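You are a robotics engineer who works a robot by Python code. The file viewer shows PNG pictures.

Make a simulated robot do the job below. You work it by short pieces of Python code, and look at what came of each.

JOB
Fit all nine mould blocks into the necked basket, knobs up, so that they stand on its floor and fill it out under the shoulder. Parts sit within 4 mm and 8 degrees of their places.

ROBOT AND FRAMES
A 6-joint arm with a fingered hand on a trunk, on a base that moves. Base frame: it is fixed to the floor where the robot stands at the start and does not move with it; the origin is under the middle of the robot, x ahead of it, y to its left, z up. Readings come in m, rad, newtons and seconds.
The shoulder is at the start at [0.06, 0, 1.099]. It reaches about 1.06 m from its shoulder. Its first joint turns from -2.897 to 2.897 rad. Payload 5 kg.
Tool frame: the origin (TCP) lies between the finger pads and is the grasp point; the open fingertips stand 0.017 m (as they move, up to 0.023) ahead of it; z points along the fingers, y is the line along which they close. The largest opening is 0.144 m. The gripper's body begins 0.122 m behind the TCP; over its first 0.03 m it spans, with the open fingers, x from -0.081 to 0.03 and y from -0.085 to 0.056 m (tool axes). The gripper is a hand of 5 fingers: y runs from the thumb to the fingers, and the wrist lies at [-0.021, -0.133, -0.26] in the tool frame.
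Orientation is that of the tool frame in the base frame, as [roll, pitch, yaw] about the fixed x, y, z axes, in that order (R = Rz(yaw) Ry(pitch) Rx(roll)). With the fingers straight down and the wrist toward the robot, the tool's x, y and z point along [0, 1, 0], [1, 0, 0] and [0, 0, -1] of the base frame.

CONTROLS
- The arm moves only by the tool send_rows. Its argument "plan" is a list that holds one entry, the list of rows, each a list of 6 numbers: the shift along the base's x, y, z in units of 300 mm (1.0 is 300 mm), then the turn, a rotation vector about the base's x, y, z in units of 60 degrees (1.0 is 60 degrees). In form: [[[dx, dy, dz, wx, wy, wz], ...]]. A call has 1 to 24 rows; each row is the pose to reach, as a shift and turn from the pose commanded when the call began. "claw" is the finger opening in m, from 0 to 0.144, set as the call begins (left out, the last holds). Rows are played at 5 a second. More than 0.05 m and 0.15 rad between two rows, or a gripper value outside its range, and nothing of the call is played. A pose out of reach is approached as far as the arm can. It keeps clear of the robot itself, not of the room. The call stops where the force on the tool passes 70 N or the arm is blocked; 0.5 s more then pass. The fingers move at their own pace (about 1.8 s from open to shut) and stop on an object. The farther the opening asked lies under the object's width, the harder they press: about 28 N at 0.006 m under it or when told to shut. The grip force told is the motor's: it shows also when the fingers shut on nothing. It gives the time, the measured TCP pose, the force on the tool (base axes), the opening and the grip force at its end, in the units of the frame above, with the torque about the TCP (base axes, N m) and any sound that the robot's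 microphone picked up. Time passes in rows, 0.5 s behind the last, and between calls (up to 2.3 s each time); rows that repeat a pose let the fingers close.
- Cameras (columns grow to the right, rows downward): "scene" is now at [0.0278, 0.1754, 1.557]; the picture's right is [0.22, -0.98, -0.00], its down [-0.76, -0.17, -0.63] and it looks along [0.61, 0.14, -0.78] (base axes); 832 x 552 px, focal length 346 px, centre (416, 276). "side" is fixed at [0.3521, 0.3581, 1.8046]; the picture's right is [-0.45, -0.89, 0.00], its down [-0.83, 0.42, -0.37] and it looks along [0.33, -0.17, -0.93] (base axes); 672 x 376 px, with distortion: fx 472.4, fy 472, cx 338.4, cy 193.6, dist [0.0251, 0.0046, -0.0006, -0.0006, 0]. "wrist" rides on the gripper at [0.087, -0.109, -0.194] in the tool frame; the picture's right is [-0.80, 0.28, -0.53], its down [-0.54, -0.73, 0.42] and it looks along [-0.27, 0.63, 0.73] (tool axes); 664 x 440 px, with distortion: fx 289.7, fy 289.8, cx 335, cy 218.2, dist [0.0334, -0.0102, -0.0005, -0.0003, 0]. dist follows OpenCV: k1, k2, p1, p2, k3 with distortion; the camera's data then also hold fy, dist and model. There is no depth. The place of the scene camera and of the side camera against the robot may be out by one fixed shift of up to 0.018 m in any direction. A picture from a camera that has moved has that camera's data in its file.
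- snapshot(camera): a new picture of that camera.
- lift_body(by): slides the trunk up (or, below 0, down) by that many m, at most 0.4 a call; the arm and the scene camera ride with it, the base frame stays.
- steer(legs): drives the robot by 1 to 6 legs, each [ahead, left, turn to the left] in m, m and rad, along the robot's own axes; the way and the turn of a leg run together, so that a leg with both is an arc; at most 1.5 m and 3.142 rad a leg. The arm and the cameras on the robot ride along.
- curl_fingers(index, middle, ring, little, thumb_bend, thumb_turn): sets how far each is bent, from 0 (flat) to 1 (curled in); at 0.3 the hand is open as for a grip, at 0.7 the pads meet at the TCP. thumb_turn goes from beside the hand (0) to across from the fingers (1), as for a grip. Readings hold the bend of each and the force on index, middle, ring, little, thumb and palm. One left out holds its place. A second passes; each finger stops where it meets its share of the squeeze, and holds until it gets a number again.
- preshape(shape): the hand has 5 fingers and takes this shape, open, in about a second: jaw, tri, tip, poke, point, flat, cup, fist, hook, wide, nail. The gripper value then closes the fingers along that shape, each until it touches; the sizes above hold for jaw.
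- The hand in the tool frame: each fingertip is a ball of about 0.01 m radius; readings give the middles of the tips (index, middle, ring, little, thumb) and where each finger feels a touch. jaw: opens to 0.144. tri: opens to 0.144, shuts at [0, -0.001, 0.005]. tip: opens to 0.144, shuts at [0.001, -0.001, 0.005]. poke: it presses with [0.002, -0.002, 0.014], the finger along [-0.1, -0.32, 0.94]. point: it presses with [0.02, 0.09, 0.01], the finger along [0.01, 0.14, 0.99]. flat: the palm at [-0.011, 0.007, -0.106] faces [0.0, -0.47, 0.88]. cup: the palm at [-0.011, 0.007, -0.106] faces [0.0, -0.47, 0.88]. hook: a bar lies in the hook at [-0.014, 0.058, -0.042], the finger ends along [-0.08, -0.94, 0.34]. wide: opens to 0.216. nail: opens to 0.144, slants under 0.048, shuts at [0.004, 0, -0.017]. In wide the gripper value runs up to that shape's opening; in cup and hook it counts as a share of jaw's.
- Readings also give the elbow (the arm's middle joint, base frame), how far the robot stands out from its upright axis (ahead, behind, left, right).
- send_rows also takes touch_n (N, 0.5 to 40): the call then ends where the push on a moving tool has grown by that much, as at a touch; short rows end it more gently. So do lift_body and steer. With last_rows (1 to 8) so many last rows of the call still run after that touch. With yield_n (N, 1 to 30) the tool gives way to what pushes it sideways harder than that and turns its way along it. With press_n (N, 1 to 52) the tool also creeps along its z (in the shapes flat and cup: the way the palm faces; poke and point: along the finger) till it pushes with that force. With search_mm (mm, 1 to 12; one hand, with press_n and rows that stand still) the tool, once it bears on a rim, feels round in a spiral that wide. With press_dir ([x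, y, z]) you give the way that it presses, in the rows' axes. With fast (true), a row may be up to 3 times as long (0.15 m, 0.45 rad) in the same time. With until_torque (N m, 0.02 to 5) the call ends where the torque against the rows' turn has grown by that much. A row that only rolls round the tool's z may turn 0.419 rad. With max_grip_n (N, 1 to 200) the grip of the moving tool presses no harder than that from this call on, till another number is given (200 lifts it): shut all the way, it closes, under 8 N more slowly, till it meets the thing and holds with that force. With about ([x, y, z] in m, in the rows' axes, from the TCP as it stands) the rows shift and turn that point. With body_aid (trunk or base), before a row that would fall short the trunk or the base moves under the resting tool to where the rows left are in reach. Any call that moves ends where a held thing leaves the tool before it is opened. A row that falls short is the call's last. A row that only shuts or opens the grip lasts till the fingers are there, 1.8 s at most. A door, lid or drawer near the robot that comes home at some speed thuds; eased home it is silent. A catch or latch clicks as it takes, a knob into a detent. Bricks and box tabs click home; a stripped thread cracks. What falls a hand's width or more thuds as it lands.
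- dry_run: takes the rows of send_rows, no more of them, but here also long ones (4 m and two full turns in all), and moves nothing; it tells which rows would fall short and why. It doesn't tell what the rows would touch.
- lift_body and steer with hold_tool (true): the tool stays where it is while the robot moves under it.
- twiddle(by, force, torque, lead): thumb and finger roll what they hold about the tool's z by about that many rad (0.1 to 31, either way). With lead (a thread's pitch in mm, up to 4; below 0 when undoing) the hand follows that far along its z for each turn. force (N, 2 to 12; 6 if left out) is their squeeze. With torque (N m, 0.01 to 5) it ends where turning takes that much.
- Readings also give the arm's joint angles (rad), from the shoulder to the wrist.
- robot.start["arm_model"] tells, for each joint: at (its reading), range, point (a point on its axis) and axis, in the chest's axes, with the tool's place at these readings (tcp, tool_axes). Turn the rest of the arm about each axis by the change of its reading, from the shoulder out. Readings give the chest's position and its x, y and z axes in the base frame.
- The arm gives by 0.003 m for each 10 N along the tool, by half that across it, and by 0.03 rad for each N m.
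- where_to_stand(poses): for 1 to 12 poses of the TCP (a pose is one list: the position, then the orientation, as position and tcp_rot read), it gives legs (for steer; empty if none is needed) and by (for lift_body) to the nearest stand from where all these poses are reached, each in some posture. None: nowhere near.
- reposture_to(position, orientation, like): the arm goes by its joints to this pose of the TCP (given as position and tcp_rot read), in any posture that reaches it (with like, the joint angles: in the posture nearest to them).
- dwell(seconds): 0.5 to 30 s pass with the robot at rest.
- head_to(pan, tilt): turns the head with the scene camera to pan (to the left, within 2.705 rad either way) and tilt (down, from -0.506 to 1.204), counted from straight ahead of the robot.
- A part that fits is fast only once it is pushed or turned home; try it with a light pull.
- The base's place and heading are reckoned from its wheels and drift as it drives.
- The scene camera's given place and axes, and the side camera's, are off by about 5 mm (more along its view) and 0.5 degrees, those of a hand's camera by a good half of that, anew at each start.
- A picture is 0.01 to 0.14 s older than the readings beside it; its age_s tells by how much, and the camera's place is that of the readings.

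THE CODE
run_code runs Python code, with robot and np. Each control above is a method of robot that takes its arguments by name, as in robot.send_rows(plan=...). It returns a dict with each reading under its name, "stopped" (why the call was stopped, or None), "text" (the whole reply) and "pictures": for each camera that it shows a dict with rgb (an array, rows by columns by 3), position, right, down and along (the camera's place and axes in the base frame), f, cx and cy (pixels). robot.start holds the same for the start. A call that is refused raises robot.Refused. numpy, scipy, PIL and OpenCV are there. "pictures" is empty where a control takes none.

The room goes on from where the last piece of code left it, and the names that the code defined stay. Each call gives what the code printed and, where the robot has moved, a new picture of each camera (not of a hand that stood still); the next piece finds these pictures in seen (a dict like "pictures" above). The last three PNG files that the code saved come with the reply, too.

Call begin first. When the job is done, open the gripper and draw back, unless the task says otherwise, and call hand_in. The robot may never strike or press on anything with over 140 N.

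Request:
begin()

```text
The code runs in /workdir/runs/start0.
clock: 0.0
position: [0.4871, -0.1865, 1.0685]
tcp_rot: [3.141, 0.001, 1.57]
ft_force: [0.3, 0.5, 0.3]
wrist_torque: [-0.02, -0.02, 0.0]
finger_gap: 0.1436
grasp_force: 0.1
shape: jaw
bend: [0.3, 0.3, 0.3, 0.3, 0.3, 0.97]
finger forces: [0.1, 0.0, 0.0, 0.0, 0.0, 0.1]
fingertips: [[0.0086, 0.0808, 0.0041], [-0.0163, 0.0824, 0.0062], [-0.0399, 0.0826, 0.0001], [-0.0611, 0.0795, -0.0258], [-0.0005, -0.083, 0.0029]]
joint angles: [0.614, -0.204, 0.0, 2.18, 0.358, 0.812, -1.18]
elbow: [0.0336, 0.0178, 1.4523]
trunk travel left (down, up): [-0.508, 0.082]
robot x, y, heading: [-0.0016, -0.002, 0.002]
stands out: [0.595, 0.319, 0.319, 0.319]
chest position: [0.0003, -0.0005, 1.0991]
chest axes: [[1.0, 0.0, -0.0004], [0.0, 1.0, 0.0], [0.0004, 0.0, 1.0]]
head pan, tilt: [0.222, 0.894]
at 0 s; pictures: scene, wrist, side
```

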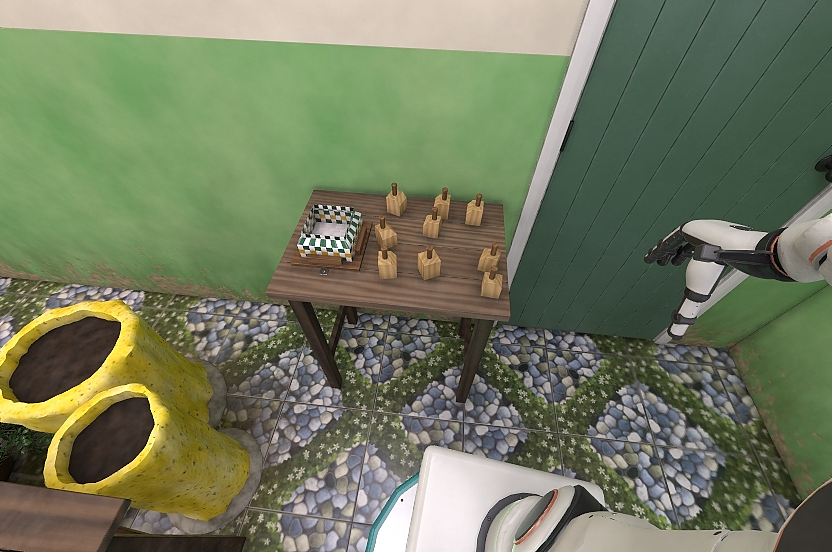

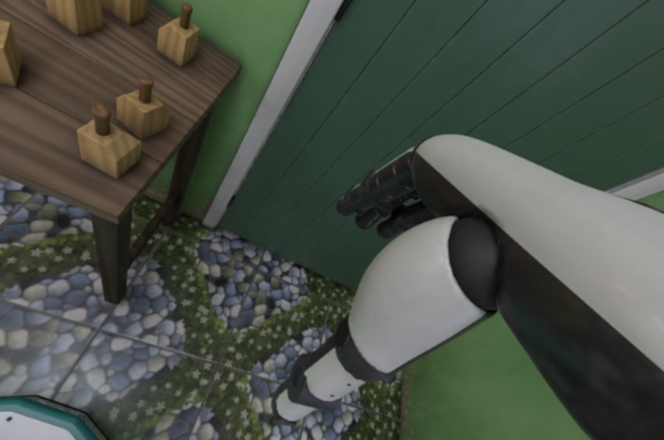

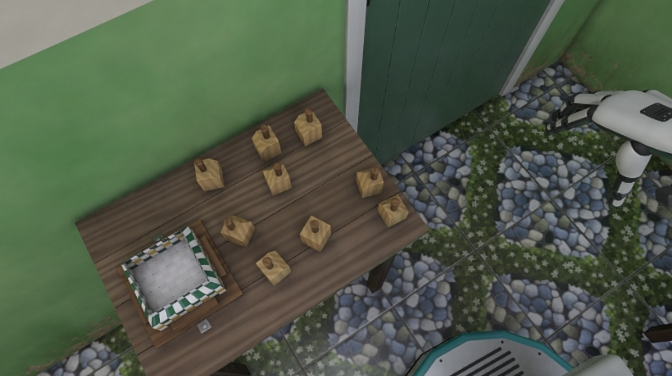

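```python
from PIL import Image
import cv2, json
s=robot.start
for k,v in s.items():
    if k not in('pictures',): print(k, v)
for k,p in s['pictures'].items():
    print(k,{a:b for a,b in p.items() if a!='rgb'})
def crop(p,box,sc,name):
    im=Image.fromarray(p['rgb'] if isinstance(p,dict) else p).crop(box)
    im=im.resize((int(im.width*sc),int(im.height*sc)),Image.BICUBIC); im.save(name); return im
crop(s['pictures']['scene'],(260,165,530,325),5,'a.png')
crop(s['pictures']['side'],(70,80,440,376),4,'b.png')
```

```text
stopped None
text clock: 0.0
position: [0.4871, -0.1865, 1.0685]
tcp_rot: [3.141, 0.001, 1.57]
ft_force: [0.3, 0.5, 0.3]
wrist_torque: [-0.02, -0.02, 0.0]
finger_gap: 0.1436
grasp_force: 0.1
shape: jaw
bend: [0.3, 0.3, 0.3, 0.3, 0.3, 0.97]
finger forces: [0.1, 0.0, 0.0, 0.0, 0.0, 0.1]
fingertips: [[0.0086, 0.0808, 0.0041], [-0.0163, 0.0824, 0.0062], [-0.0399, 0.0826, 0.0001], [-0.0611, 0.0795, -0.0258], [-0.0005, -0.083, 0.0029]]
joint angles: [0.614, -0.204, 0.0, 2.18, 0.358, 0.812, -1.18]
elbow: [0.0336, 0.0178, 1.4523]
trunk travel left (down, up): [-0.508, 0.082]
robot x, y, heading: [-0.0016, -0.002, 0.002]
stands out: [0.595, 0.319, 0.319, 0.319]
chest position: [0.0003, -0.0005, 1.0991]
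chest axes: [[1.0, 0.0, -0.0004], [0.0, 1.0, 0.0], [0.0004, 0.0, 1.0]]
head pan, tilt: [0.222, 0.894]
clock 0.0
position [0.4871, -0.1865, 1.0685]
tcp_rot [3.141, 0.001, 1.57]
ft_force [0.3, 0.5, 0.3]
wrist_torque [-0.02, -0.02, 0.0]
finger_gap 0.1436
grasp_force 0.1
shape jaw
bend [0.3, 0.3, 0.3, 0.3, 0.3, 0.97]
finger forces [0.1, 0.0, 0.0, 0.0, 0.0, 0.1]
fingertips [[0.0086, 0.0808, 0.0041], [-0.0163, 0.0824, 0.0062], [-0.0399, 0.0826, 0.0001], [-0.0611, 0.0795, -0.0258], [-0.0005, -0.083, 0.0029]]
joint angles [0.614, -0.204, 0.0, 2.18, 0.358, 0.812, -1.18]
elbow [0.0336, 0.0178, 1.4523]
trunk travel left (down, up) [-0.508, 0.082]
robot x, y, heading [-0.0016, -0.002, 0.002]
stands out [0.595, 0.319, 0.319, 0.319]
chest position [0.0003, -0.0005, 1.0991]
chest axes [[1.0, 0.0, -0.0004], [0.0, 1.0, 0.0], [0.0004, 0.0, 1.0]]
head pan, tilt [0.222, 0.894]
arm_model {'at': [0.61453, -0.2042, 0.0, 2.17922, 0.35779, 0.8114, -1.18054], 'range': [[-2.86234, 2.86234], [-1.46608, 2.05949], [0.0, 0.0], [0.03491, 2.56563], [-2.86234, 2.86234], [-2.86234, 2.86234], [-3.00197, 3.00197]], 'point': [[0.0597, 0.0, -0.1714], [0.0596, 0.0, 0.0003], [0.042, 0.0124, 0.1042], [0.0322, 0.0192, 0.3546], [0.1434, -0.0592, 0.339], [0.353, -0.2071, 0.2293], [0.3952, -0.2072, 0.1734]], 'axis': [[0.0004, 0.0, -1.0], [0.5765, 0.8171, 0.0002], [0.0, 0.0, 0.0], [0.5765, 0.8171, 0.0002], [0.7514, -0.5301, -0.393], [0.9408, 0.3288, 0.0824], [0.6018, -0.0006, -0.7986]], 'slides': [False, False, False, False, False, False, False], 'tcp': [0.4864, -0.186, -0.0309], 'tool_axes': [[0.0006, 1.0, -0.0003], [1.0, -0.0006, 0.0], [0.0, -0.0003, -1.0]]}
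scene {'position': array([0.0278, 0.1754, 1.557 ]), 'right': array([ 2.190e-01, -9.757e-01, -1.000e-04]), 'down': array([-0.7604, -0.1706, -0.6266]), 'along': array([ 0.6114,  0.1373, -0.7793]), 'f': 345.7, 'cx': 416.0, 'cy': 276.0, 'age_s': 0.113}
wrist {'position': array([ 0.3782, -0.0998,  1.2606]), 'right': array([ 0.284 , -0.7958,  0.5349]), 'down': array([-0.7266, -0.5427, -0.4215]), 'along': array([ 0.6256, -0.2689, -0.7323]), 'f': 289.7, 'cx': 335.0, 'cy': 218.2, 'fy': 289.8, 'dist': array([ 0.0334, -0.0102, -0.0005, -0.0003,  0.    ]), 'model': 'radial', 'age_s': 0.087}
side {'position': array([0.3521, 0.3581, 1.8046]), 'right': array([-0.4544, -0.8908,  0.    ]), 'down': array([-0.8276,  0.4222, -0.3699]), 'along': array([ 0.3295, -0.1681, -0.9291]), 'f': 472.4, 'cx': 338.4, 'cy': 193.6, 'fy': 472.0, 'dist': array([ 0.0251,  0.0046, -0.0006, -0.0006,  0.    ]), 'model': 'radial', 'age_s': 0.104}
at 0 s; pictures: a.png, b.png
```

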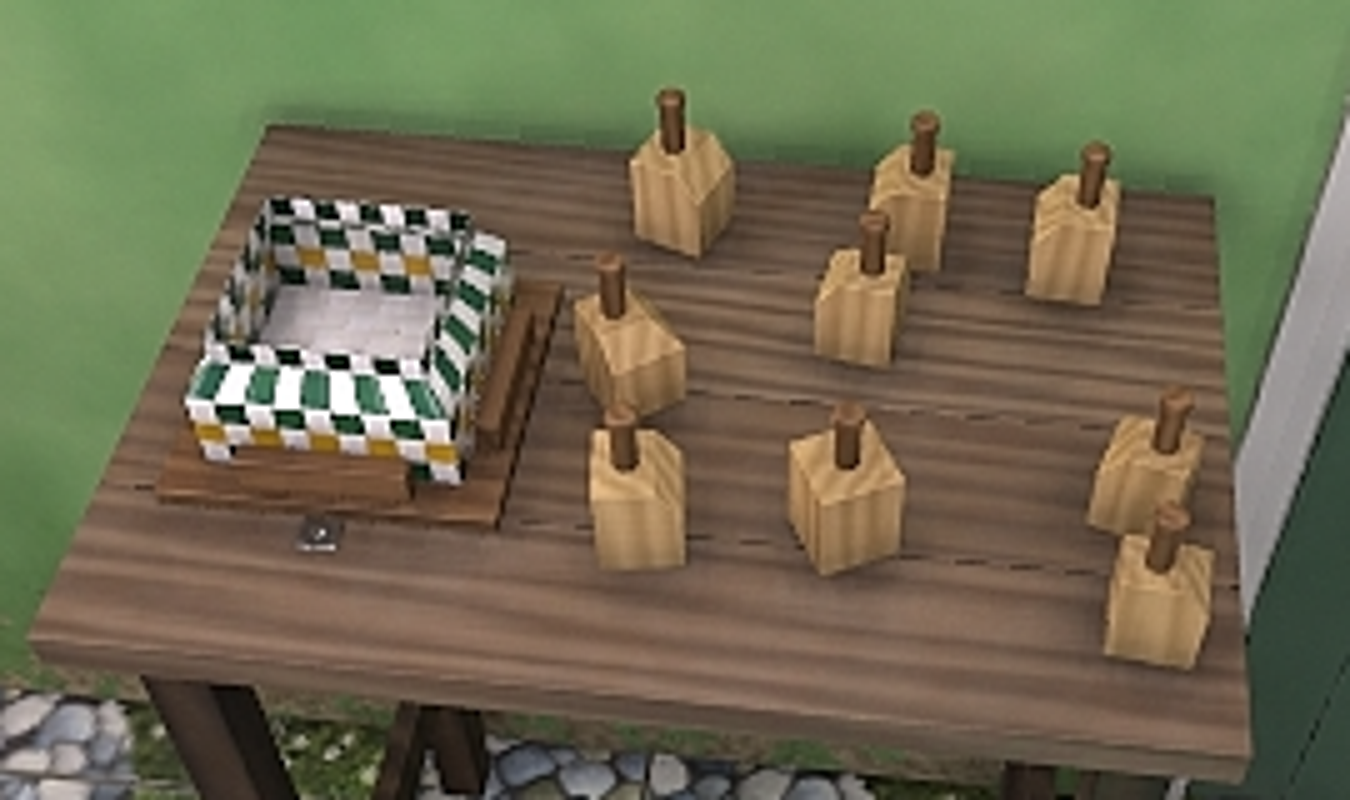

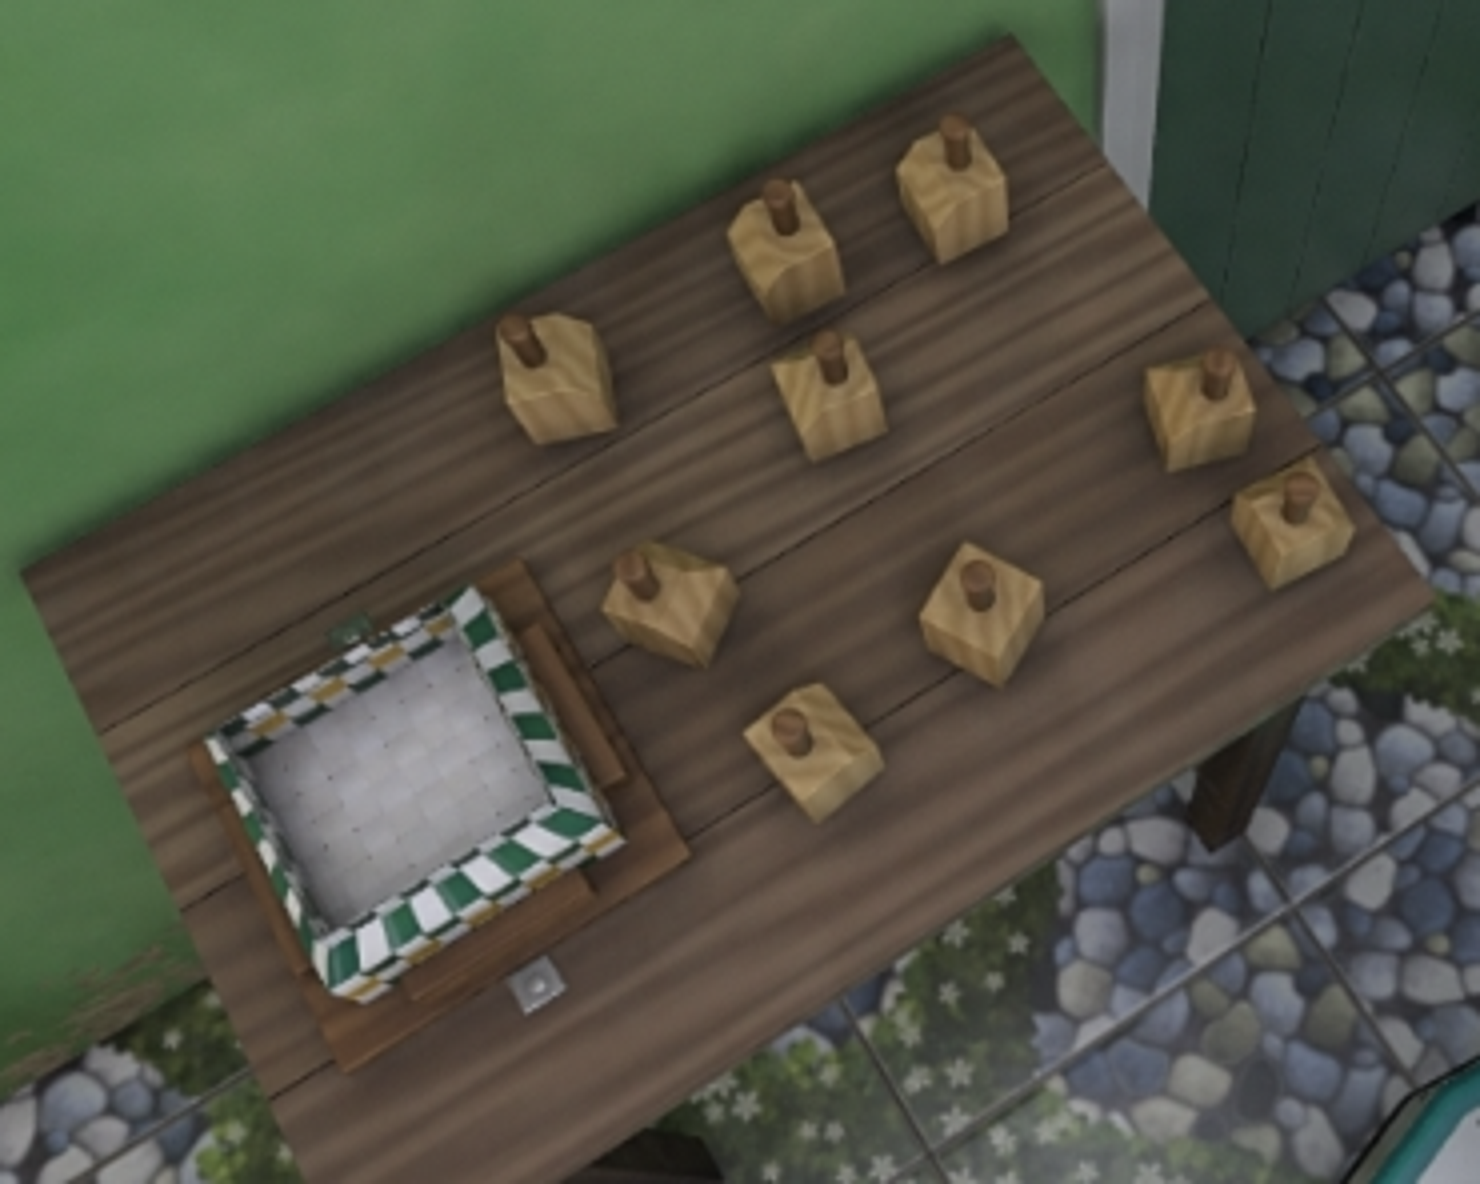

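```python
from scipy.spatial.transform import Rotation as Rot
np.set_printoptions(precision=4,suppress=True,linewidth=160)
def Kd(p):
    K=np.array([[p['f'],0,p['cx']],[0,p.get('fy',p['f']),p['cy']],[0,0,1.]]); d=np.array(p.get('dist',np.zeros(5)),float); return K,d
def camR(p):
    R=np.array([p['right'],p['down'],p['along']],float).T
    U,_,Vt=np.linalg.svd(R); return U@Vt
def ray(p,uv):
    K,d=Kd(p); n=cv2.undistortPoints(np.array([[uv]],float),K,d)[0,0]
    v=camR(p)@np.array([n[0],n[1],1]); return np.array(p['position'],float),v/np.linalg.norm(v)
def proj(p,X):
    K,d=Kd(p); X=np.atleast_2d(np.array(X,float)); Xc=(X-np.array(p['position']))@camR(p)
    return cv2.projectPoints(Xc,np.zeros(3),np.zeros(3),K,d)[0][:,0]
def tri(obs):
    A=np.zeros((3,3));b=np.zeros(3);rs=[]
    for p,uv in obs:
        o,v=ray(p,uv);M=np.eye(3)-np.outer(v,v);A+=M;b+=M@o;rs.append((o,M))
    X=np.linalg.solve(A,b);return X,[round(float(np.linalg.norm(M@(X-o))),4) for o,M in rs]
def onz(p,uv,z):
    o,v=ray(p,uv);return o+v*(z-o[2])/v[2]
S0=s['pictures']['scene'];D0=s['pictures']['side'];W0=s['pictures']['wrist']
fa=lambda x,y:(260+x/5-.5,165+y/5-.5); fb=lambda x,y:(70+x/4-.5,80+y/4-.5)
pairs={'FL':((268,126),(22,572)),'FR':((1213,197),(1010,35)),'NR':((1250,755),(1435,597)),
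'k1':((671,95),(512,327)),'k2':((925,119),(778,192)),'k3':((1096,151),(955,128)),'k4':((874,217),(829,345)),'k5':((609,261),(631,567)),
'k6':((620,411),(789,725)),'k7':((849,410),(978,577)),'k8':((1176,398),(1220,362)),'k9':((1170,513),(1302,487)),'screw':((320,533),(538,985)),
'boardNR':((497,522),(689,855)),'boardNL':((157,497),(347,1070)),'rimFL':((268,198),(208,740)),'rimFR':((470,212),(450,608)),'rimNR':((425,360),(555,805)),'rimNL':((215,345),(325,937))}
for k,(a,b) in pairs.items(): print(k,*tri([(S0,fa(*a)),(D0,fb(*b))]))
```

```text
FL [0.8945 0.7226 0.826 ] [0.0056, 0.0056]
FR [0.9659 0.0927 0.8209] [0.0033, 0.0033]
NR [0.5389 0.0447 0.8144] [0.0033, 0.0033]
k1 [0.8581 0.4271 0.9242] [0.0032, 0.0032]
k2 [0.8684 0.2743 0.9248] [0.0037, 0.0037]
k3 [0.8625 0.173  0.9231] [0.0032, 0.0032]
k4 [0.7744 0.2871 0.9253] [0.0037, 0.0037]
k5 [0.7104 0.4224 0.9218] [0.0036, 0.0036]
k6 [0.6029 0.3854 0.9218] [0.0035, 0.0035]
k7 [0.6289 0.2728 0.9216] [0.0031, 0.0031]
k8 [0.6782 0.1109 0.9175] [0.0035, 0.0035]
k9 [0.5988 0.1077 0.9185] [0.0035, 0.0035]
screw [0.566  0.5534 0.8239] [0.0039, 0.0039]
boardNR [0.591  0.4601 0.8283] [0.0028, 0.0028]
boardNL [0.5702 0.6511 0.8249] [0.0047, 0.0047]
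rimFL [0.7242 0.6314 0.9161] [0.0016, 0.0016]
rimFR [0.729  0.508  0.9253] [0.004, 0.004]
rimNR [0.6196 0.4976 0.917 ] [0.0025, 0.0025]
rimNL [0.6128 0.6145 0.9093] [0.0026, 0.0026]
at 0 s; pictures: none, as the robot has not moved
```

```python
for uv in [(260,460),(225,385),(240,520),(335,387),(461,402),(130,500),(243,538)]: print(uv,onz(S0,uv,0), onz(S0,uv,0.45),onz(S0,uv,0.8))
r=robot.head_to(pan=1.2,tilt=1.1)
p=robot.snapshot(camera='scene'); print(p.keys()); 
```

```text
(260, 460) [0.1787 0.8565 0.    ] [0.1351 0.6597 0.45  ] [0.1012 0.5066 0.8   ]
(225, 385) [0.4273 1.1678 0.    ] [0.3118 0.881  0.45  ] [0.222  0.6579 0.8   ]
(240, 520) [-0.0191  0.8301  0.    ] [-0.0056  0.6409  0.45  ] [0.005  0.4937 0.8   ]
(335, 387) [0.5295 0.6695 0.    ] [0.3845 0.5267 0.45  ] [0.2717 0.4156 0.8   ]
(461, 402) [0.5883 0.0952 0.    ] [0.4263 0.1184 0.45  ] [0.3003 0.1364 0.8   ]
(130, 500) [-0.0543  1.2709 -0.    ] [-0.0306  0.9543  0.45  ] [-0.0121  0.708   0.8   ]
(243, 538) [-0.0647  0.7915  0.    ] [-0.038   0.6134  0.45  ] [-0.0172  0.475   0.8   ]
dict_keys(['stopped', 'text', 'taken', 'pictures'])
at 2 s; pictures: scene, wrist, side
```

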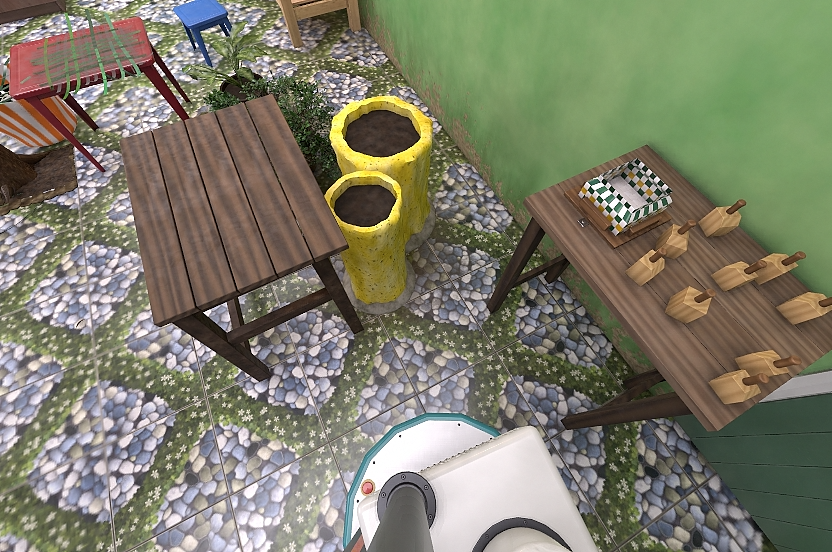

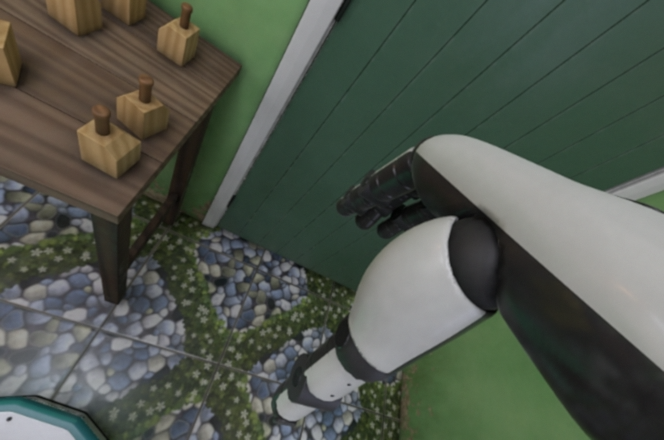

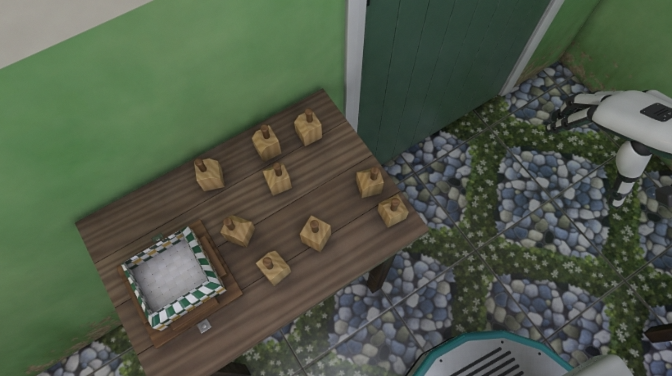

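```python
S1=seen['scene']
for n,uv in [('leg',(358,332)),('leg2',(265,380)),('planter',(385,315)),('tleg',(492,312)),('tleg2',(565,428))]: print(n,onz(S1,uv,0))
for z in (0.45,0.6,0.7): print(z,onz(S1,(347,247),z),onz(S1,(156,325),z))
am=s['arm_model']
def fk(q,chest_p=None,chest_R=None,full=False):
    T=np.eye(4);pts=[]
    for i in range(7):
        a=np.array(am['axis'][i],float);pt=np.array(am['point'][i],float)
        pts.append(T[:3,:3]@pt+T[:3,3])
        if np.linalg.norm(a)<.5: continue
        R=Rot.from_rotvec(a/np.linalg.norm(a)*(q[i]-am['at'][i])).as_matrix()
        M=np.eye(4);M[:3,:3]=R;M[:3,3]=pt-R@pt;T=T@M
    P=T[:3,:3]@np.array(am['tcp'])+T[:3,3];R=T[:3,:3]@np.array(am['tool_axes']).T
    return (P,R,pts) if full else (P,R)
print(fk(am['at'],full=True))
print(robot.where_to_stand(poses=[[0.67,0.56,0.93,3.1416,0,1.57],[0.86,0.17,0.91,3.1416,0,1.57],[0.86,0.43,0.91,3.1416,0,1.57],[0.6,0.11,0.91,3.1416,0,1.57]])['text'])
```

```text
leg [-0.1052  0.7823  0.    ]
leg2 [-0.5439  0.7204  0.    ]
planter [0.038  0.8163 0.    ]
tleg [0.5168 0.6474 0.    ]
tleg2 [0.5659 0.087  0.    ]
0.45 [-0.0279  0.9468  0.45  ] [-0.6995  0.8826  0.45  ]
0.6 [-0.0286  0.8473  0.6   ] [-0.6078  0.792   0.6   ]
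0.7 [-0.0291  0.781   0.7   ] [-0.5467  0.7316  0.7   ]
(array([ 0.4864, -0.186 , -0.0309]), array([[ 0.0006,  1.    ,  0.    ],
       [ 1.    , -0.0006, -0.0003],
       [-0.0003,  0.    , -1.    ]]), [array([ 0.0597,  0.    , -0.1714]), array([0.0596, 0.    , 0.0003]), array([0.042 , 0.0124, 0.1042]), array([0.0322, 0.0192, 0.3546]), array([ 0.1434, -0.0592,  0.339 ]), array([ 0.353 , -0.2071,  0.2293]), array([ 0.3952, -0.2072,  0.1734])])
legs: [[0.15, 0.15, 0.0]]
by: -0.1
at 2 s; pictures: scene, wrist, side
```

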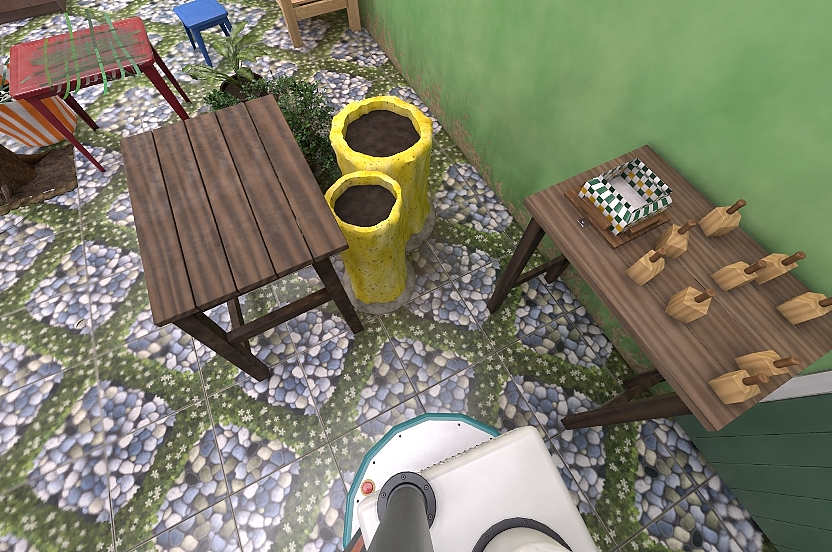

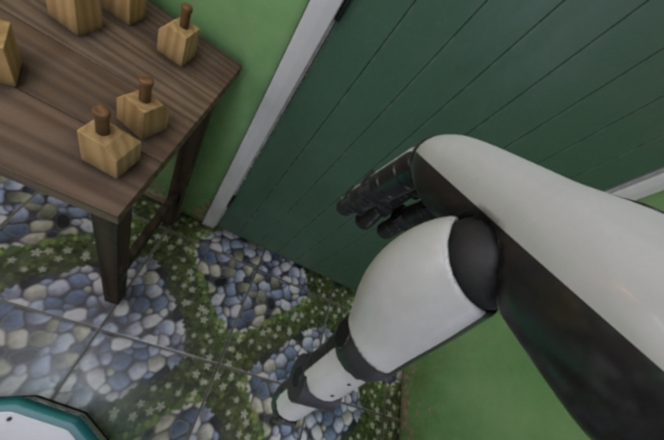

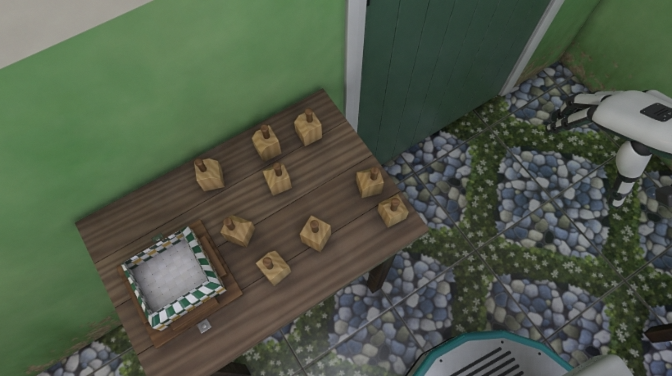

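```python
import time
from scipy.optimize import least_squares
idx=[0,1,3,4,5,6]; lo=np.array(am['range'])[idx,0]; hi=np.array(am['range'])[idx,1]
def Rdown(yaw):  # yaw=0: tool y along +x
    return Rot.from_euler('xyz',[np.pi,0,np.pi/2+yaw]).as_matrix()
def ik(P,R,q0):
    def f(x):
        q=np.zeros(7);q[idx]=x;p,r=fk(q)
        return np.r_[p-P,0.3*Rot.from_matrix(r@R.T).as_rotvec()]
    r=least_squares(f,np.clip(np.array(q0)[idx],lo+1e-3,hi-1e-3),bounds=(lo,hi),max_nfev=40)
    q=np.zeros(7);q[idx]=r.x;return q,np.linalg.norm(r.fun)
def yawrange(P,ch):
    q0=np.array(am['at']);P0=np.array(am['tcp']);Pt=np.array(P)-ch
    for t in np.linspace(0,1,6): q0,e=ik(P0+(Pt-P0)*t,Rdown(0),q0)
    out=[]
    for sg in(-1,1):
        q=q0.copy();last=0
        for a in range(10,190,10):
            q2,e2=ik(Pt,Rdown(np.radians(sg*a)),q)
            if e2>1e-3 or np.abs(q2-q).max()>0.7:break
            q=q2;last=sg*a
        out.append(last)
    return round(e,4),out,q0.round(2)
t=time.time()
for ch in [(0.13,0.33,1.1),(0.13,0.33,0.95)]:
    for P in [(0.67,0.56,0.93),(0.67,0.56,1.03),(0.86,0.17,0.91),(0.86,0.43,0.91),(0.6,0.11,0.91),(0.6,0.385,0.91)]:
        print(ch,P,yawrange(P,np.array(ch)))
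print(time.time()-t)
```

```text
(0.13, 0.33, 1.1) (0.67, 0.56, 0.93) (np.float64(0.0), [-180, 20], array([-0.54,  0.12,  0.  ,  2.21, -1.07,  0.45,  1.26]))
(0.13, 0.33, 1.1) (0.67, 0.56, 1.03) (np.float64(0.0), [-180, 140], array([-0.54, -0.03,  0.  ,  2.11, -0.78,  0.67,  0.8 ]))
(0.13, 0.33, 1.1) (0.86, 0.17, 0.91) (np.float64(0.0), [-140, 90], array([ 0.33,  0.54,  0.  ,  1.67,  0.47,  0.42, -0.91]))
(0.13, 0.33, 1.1) (0.86, 0.43, 0.91) (np.float64(0.0), [-120, 120], array([-0.15,  0.48,  0.  ,  1.77, -0.41,  0.31,  0.36]))
(0.13, 0.33, 1.1) (0.6, 0.11, 0.91) (np.float64(0.0), [-20, 90], array([ 0.72,  0.07,  0.  ,  2.34,  0.98,  0.53, -1.81]))
(0.13, 0.33, 1.1) (0.6, 0.385, 0.91) (np.float64(0.0068), [0, 0], array([-0.12, -0.14,  0.  ,  2.57, -0.69,  0.14,  0.72]))
(0.13, 0.33, 0.95) (0.67, 0.56, 0.93) (np.float64(0.0), [-130, 140], array([-0.54, -0.08,  0.  ,  2.03, -0.72,  0.79,  0.65]))
(0.13, 0.33, 0.95) (0.67, 0.56, 1.03) (np.float64(0.0), [-100, 130], array([-0.54, -0.13,  0.  ,  1.83, -0.69,  1.06,  0.42]))
(0.13, 0.33, 0.95) (0.86, 0.17, 0.91) (np.float64(0.0), [-120, 80], array([ 0.33,  0.37,  0.  ,  1.52,  0.13,  0.75, -0.72]))
(0.13, 0.33, 0.95) (0.86, 0.43, 0.91) (np.float64(0.0), [-110, 110], array([-0.15,  0.31,  0.  ,  1.62, -0.33,  0.68,  0.08]))
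(0.13, 0.33, 0.95) (0.6, 0.11, 0.91) (np.float64(0.0), [-180, 90], array([ 0.72, -0.17,  0.  ,  2.17,  0.41,  0.85, -1.33]))
(0.13, 0.33, 0.95) (0.6, 0.385, 0.91) (np.float64(0.0), [-180, 120], array([-0.12, -0.44,  0.  ,  2.4 , -0.3 ,  0.64,  0.05]))
5.6279919147491455
at 2 s; pictures: none, as the robot has not moved
```

```python
def show(r,keys=('stopped','position','tcp_rot','ft_force','wrist_torque','finger_gap','grasp_force')):
    print({k:r.get(k) for k in keys})
r=robot.steer(legs=[[0.12,0.33,0]]); print(r['text'])
r=robot.head_to(pan=0.0,tilt=0.9)
```

```text
clock: 4.0
position: [0.6065, 0.1419, 1.0665]
tcp_rot: [-3.141, 0.0, 1.568]
ft_force: [0.7, 0.6, 1.0]
wrist_torque: [0.03, -0.03, -0.01]
finger_gap: 0.1436
grasp_force: 0.1
shape: jaw
bend: [0.3, 0.3, 0.3, 0.3, 0.3, 0.97]
finger forces: [0.0, 0.1, 0.0, 0.0, 0.1, 0.1]
fingertips: [[0.0086, 0.0808, 0.0041], [-0.0163, 0.0824, 0.0062], [-0.0399, 0.0826, 0.0001], [-0.0611, 0.0795, -0.0258], [-0.0005, -0.083, 0.0029]]
joint angles: [0.614, -0.204, 0.0, 2.18, 0.358, 0.812, -1.18]
elbow: [0.151, 0.347, 1.45]
trunk travel left (down, up): [-0.508, 0.082]
robot x, y, heading: [0.1183, 0.3324, -0.003]
stands out: [0.595, 0.319, 0.319, 0.319]
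chest position: [0.1199, 0.3288, 1.0986]
chest axes: [[1.0, -0.0027, -0.0002], [0.0027, 1.0, 0.0003], [0.0002, -0.0003, 1.0]]
head pan, tilt: [1.203, 1.1]
at 6 s; pictures: scene, wrist, side
```

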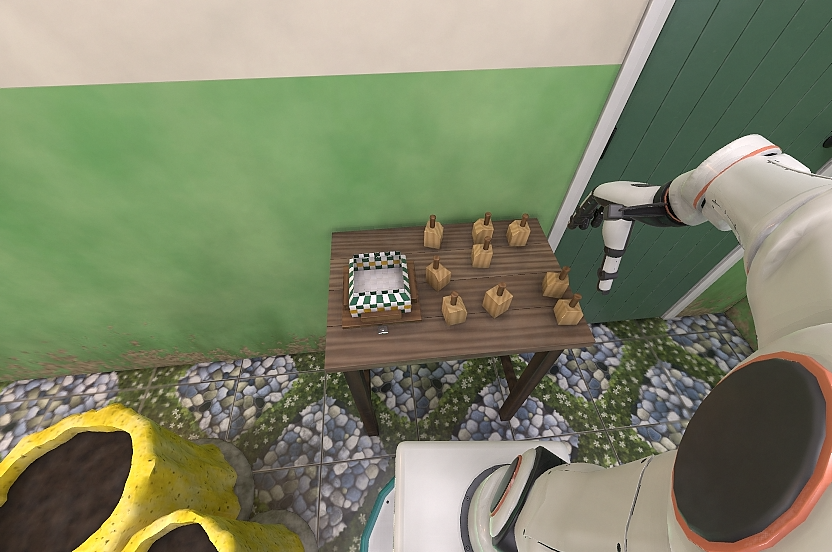

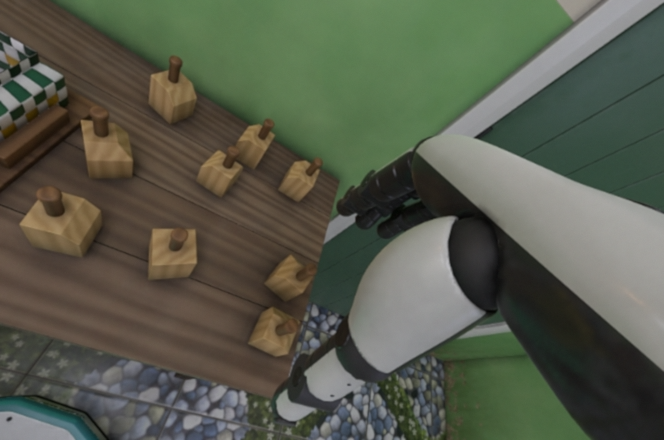

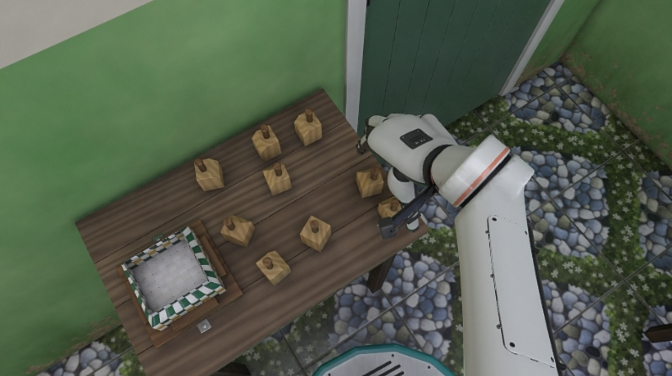

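```python
import pickle
VIEWS=[]
def keep(tag,cams=('scene','wrist','side')):
    out={}
    for c in cams:
        p=robot.snapshot(camera=c)['pictures'][c]; p=dict(p); p['tag']=tag; p['cam']=c; p['id']=len(VIEWS); VIEWS.append(p); out[c]=p
    return out
keep('hi')
r=robot.lift_body(by=-0.14,hold_tool=True); show(r); print(r['chest position'],r['joint angles'])
keep('lo')
def still(claw=None,n=1,**k):
    a=dict(plan=[[[0]*6]*n]); 
    if claw is not None:a['claw']=claw
    return robot.send_rows(**a,**k)
ims=[]
for sh in('tri','tip'):
    r=robot.preshape(shape=sh); print(sh,r['fingertips'],r['bend'])
    for c in (0.04,0.025,0.014):
        r=still(c,3); print(c,r['finger_gap'],r['fingertips'],r['bend'])
    v=keep(sh); ims.append(v)
a=np.hstack([v['wrist']['rgb'] for v in ims]); Image.fromarray(a).save('a.png')
```

```text
{'stopped': None, 'position': [0.6047, 0.1404, 1.0691], 'tcp_rot': [-3.141, 0.0, 1.568], 'ft_force': [-0.3, -0.2, 0.4], 'wrist_torque': [-0.01, -0.03, -0.01], 'finger_gap': 0.1436, 'grasp_force': 0.1}
[0.1205, 0.3288, 0.9613] [0.614, -0.258, 0.0, 1.885, 0.099, 1.18, -1.072]
tri [[0.0125, 0.0806, 0.0054], [-0.0124, 0.0818, 0.0064], [-0.0361, -0.011, -0.0725], [-0.052, -0.0131, -0.0802], [-0.0005, -0.083, 0.0029]] [0.31, 0.3, 0.93, 0.93, 0.31, 0.97]
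0.04 0.0403 [[0.0121, 0.0295, 0.0052], [-0.0113, 0.0303, 0.0061], [-0.0348, -0.0094, -0.0784], [-0.0517, -0.0114, -0.0884], [-0.0006, -0.0307, 0.0042]] [0.59, 0.59, 0.95, 0.96, 0.59, 1.0]
0.025 0.0227 [[0.0125, 0.0216, 0.007], [-0.012, 0.0234, 0.0062], [-0.0351, -0.0101, -0.0773], [-0.0517, -0.0114, -0.0884], [0.0002, -0.0232, 0.0042]] [0.63, 0.63, 0.95, 0.96, 0.64, 1.0]
0.014 0.0138 [[0.0122, 0.0157, 0.0062], [-0.0121, 0.0174, 0.0051], [-0.0351, -0.0101, -0.0773], [-0.0517, -0.0114, -0.0884], [0.0004, -0.0178, 0.0041]] [0.66, 0.66, 0.95, 0.96, 0.66, 1.0]
tip [[0.0007, 0.0809, 0.0042], [-0.0125, -0.0071, -0.0647], [-0.0351, -0.0101, -0.0773], [-0.0517, -0.0114, -0.0884], [0.0004, -0.0825, 0.0026]] [0.3, 0.92, 0.95, 0.96, 0.27, 0.98]
0.04 0.0365 [[0.0007, 0.0307, 0.0058], [-0.012, -0.0051, -0.0672], [-0.0352, -0.0102, -0.079], [-0.0517, -0.0114, -0.0884], [-0.0001, -0.0314, 0.0047]] [0.58, 0.93, 0.95, 0.96, 0.6, 1.0]
0.025 0.0244 [[0.0013, 0.0216, 0.0059], [-0.012, -0.0051, -0.0672], [-0.0349, -0.0105, -0.0775], [-0.0517, -0.0117, -0.0872], [-0.0005, -0.0236, 0.003]] [0.63, 0.93, 0.95, 0.96, 0.63, 1.0]
0.014 0.0149 [[0.0007, 0.0158, 0.005], [-0.012, -0.0051, -0.0672], [-0.0357, -0.0095, -0.0792], [-0.0524, -0.0104, -0.0879], [-0.0005, -0.0179, 0.0039]] [0.66, 0.93, 0.95, 0.96, 0.66, 1.0]
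at 20 s; pictures: scene, wrist, side, a.png
```

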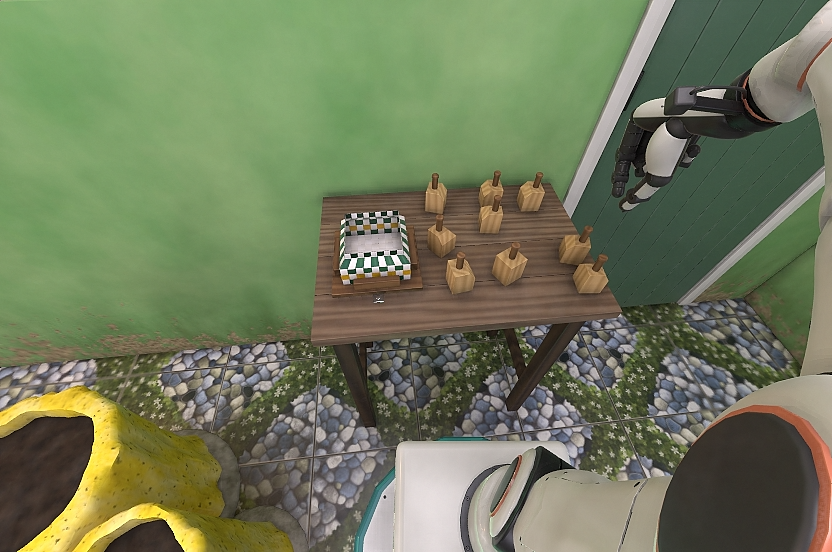

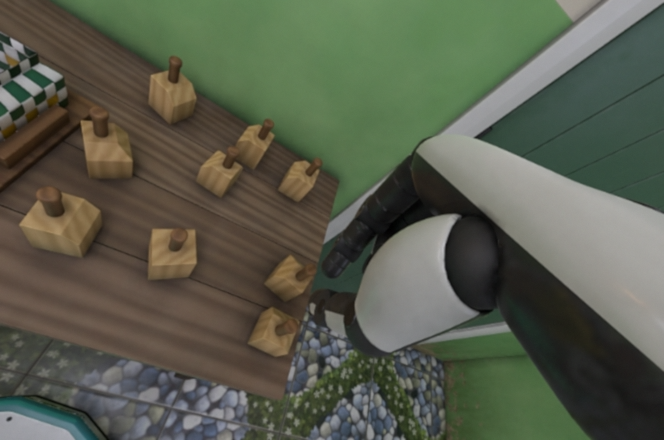

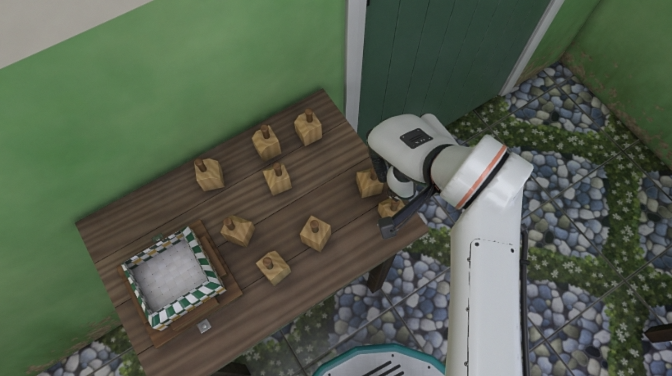

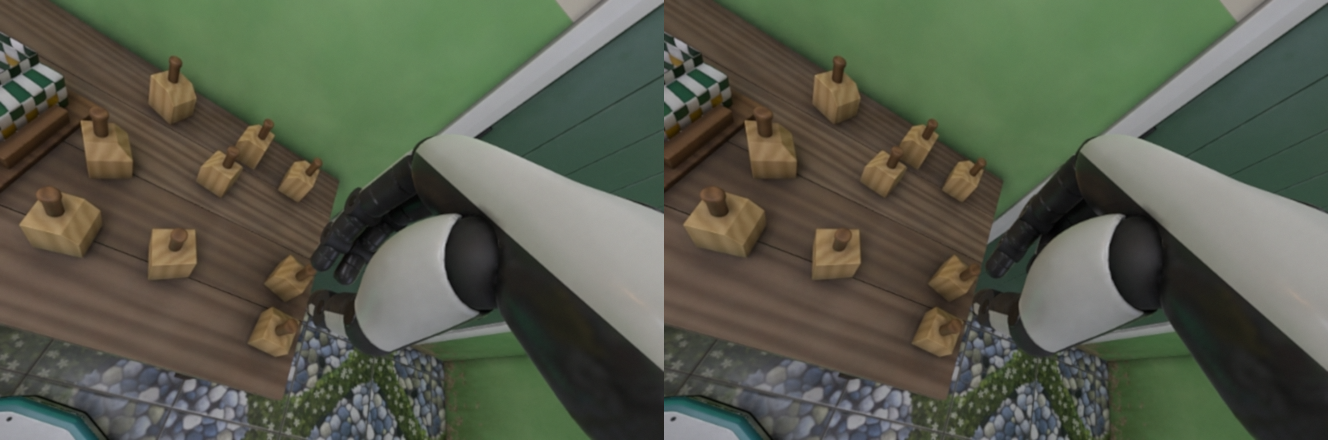

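```python
LAST=r
def poseof(r): return np.array(r['position'],float),Rot.from_euler('xyz',r['tcp_rot']).as_matrix()
def cur():
    return poseof(LAST)
def rows_to(P0,R0,P,R,step=0.03,rstep=0.1,nmin=1):
    d=np.array(P)-P0; w=Rot.from_matrix(R@R0.T).as_rotvec()
    n=int(max(nmin,np.ceil(np.linalg.norm(d)/step),np.ceil(np.linalg.norm(w)/rstep)))
    return d,w,n
def send(rows,**k):
    global LAST
    LAST=robot.send_rows(plan=[[list(map(float,x)) for x in rows]],**k); return LAST
def rel(d=(0,0,0),w=(0,0,0),step=0.03,rstep=0.1,hold=0,**k):
    d=np.array(d,float);w=np.array(w,float)
    n=int(max(1,np.ceil(np.linalg.norm(d)/step-1e-9),np.ceil(np.linalg.norm(w)/rstep-1e-9)))
    m=int(np.ceil(n/(24-hold))); n1=int(np.ceil(n/m))
    for j in range(m):
        rows=[np.r_[d/m*(i+1)/n1/0.3,w/m*(i+1)/n1/(np.pi/3)] for i in range(n1)]
        if j==m-1: rows+= [rows[-1]]*hold
        r=send(rows,**k)
        if r['stopped']: print('STOP',r['stopped']); break
    return r
def goto(P,R=None,step=0.03,rstep=0.1,fix=0,**k):
    P0,R0=cur(); R=R0 if R is None else R
    if np.isscalar(R): R=Rdown(np.radians(R))
    r=rel(np.array(P)-P0,Rot.from_matrix(R@R0.T).as_rotvec(),step,rstep,**k)
    for i in range(fix):
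        if r['stopped']: break
        P0,R0=cur(); e=np.array(P)-P0; w=Rot.from_matrix(R@R0.T).as_rotvec()
        if np.linalg.norm(e)<0.0007 and np.linalg.norm(w)<0.004: break
        r=rel(e,w,step,rstep,hold=1)
    P0,R0=cur(); e=np.linalg.norm(np.array(P)-P0); w=np.linalg.norm(Rot.from_matrix(R@R0.T).as_rotvec())
    if e>0.004 or w>0.02: print('off target',round(e,4),round(w,3))
    return r
def still(claw=None,n=1,**k):
    if claw is not None:k['claw']=claw
    return send([[0]*6]*n,**k)
def shot(tag,cams=('wrist',)):
    global LAST
    LAST=robot.dwell(seconds=0.5)
    o=keep(tag,cams)
    for p in o.values(): p['tcp']=cur(); p['q']=LAST['joint angles']; p['tips']=LAST['fingertips']
    return o
still()
ws=[]
for P in [(0.66,0.10,0.99),(0.66,0.27,0.99),(0.82,0.30,0.99),(0.84,0.12,0.99)]:
    r=goto(P,0); show(r); ws.append(shot('survey')['wrist'])
def mosaic(ps,name,cols=2,sc=1):
    ims=[p['rgb'] if isinstance(p,dict) else np.array(p) for p in ps]
    h=max(i.shape[0] for i in ims);w=max(i.shape[1] for i in ims)
    rws=-(-len(ims)//cols); M=np.zeros((h*rws,w*cols,3),np.uint8)
    for k,i in enumerate(ims): M[k//cols*h:k//cols*h+i.shape[0],k%cols*w:k%cols*w+i.shape[1]]=i
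    im=Image.fromarray(M)
    if sc!=1: im=im.resize((int(im.width*sc),int(im.height*sc)),Image.BICUBIC)
    im.save(name)
mosaic(ws,'a.png',sc=1.3)
```

```text
{'stopped': None, 'position': [0.659, 0.101, 0.9887], 'tcp_rot': [-3.139, -0.001, 1.568], 'ft_force': [-0.3, 0.4, -0.1], 'wrist_torque': [-0.04, 0.01, -0.01], 'finger_gap': 0.015, 'grasp_force': 0.1}
{'stopped': None, 'position': [0.66, 0.2693, 0.9895], 'tcp_rot': [3.137, 0.005, 1.575], 'ft_force': [0.0, -0.1, 0.0], 'wrist_torque': [0.06, -0.01, -0.02], 'finger_gap': 0.015, 'grasp_force': 0.0}
{'stopped': None, 'position': [0.8209, 0.2994, 0.9915], 'tcp_rot': [-3.135, 0.0, 1.575], 'ft_force': [-0.2, 0.4, 0.5], 'wrist_torque': [0.01, 0.03, 0.04], 'finger_gap': 0.015, 'grasp_force': 0.1}
{'stopped': None, 'position': [0.8401, 0.1221, 0.9915], 'tcp_rot': [-3.141, 0.007, 1.568], 'ft_force': [0.3, -0.1, -0.1], 'wrist_torque': [0.01, 0.01, 0.0], 'finger_gap': 0.015, 'grasp_force': 0.0}
at 30 s; pictures: scene, wrist, side, a.png
```

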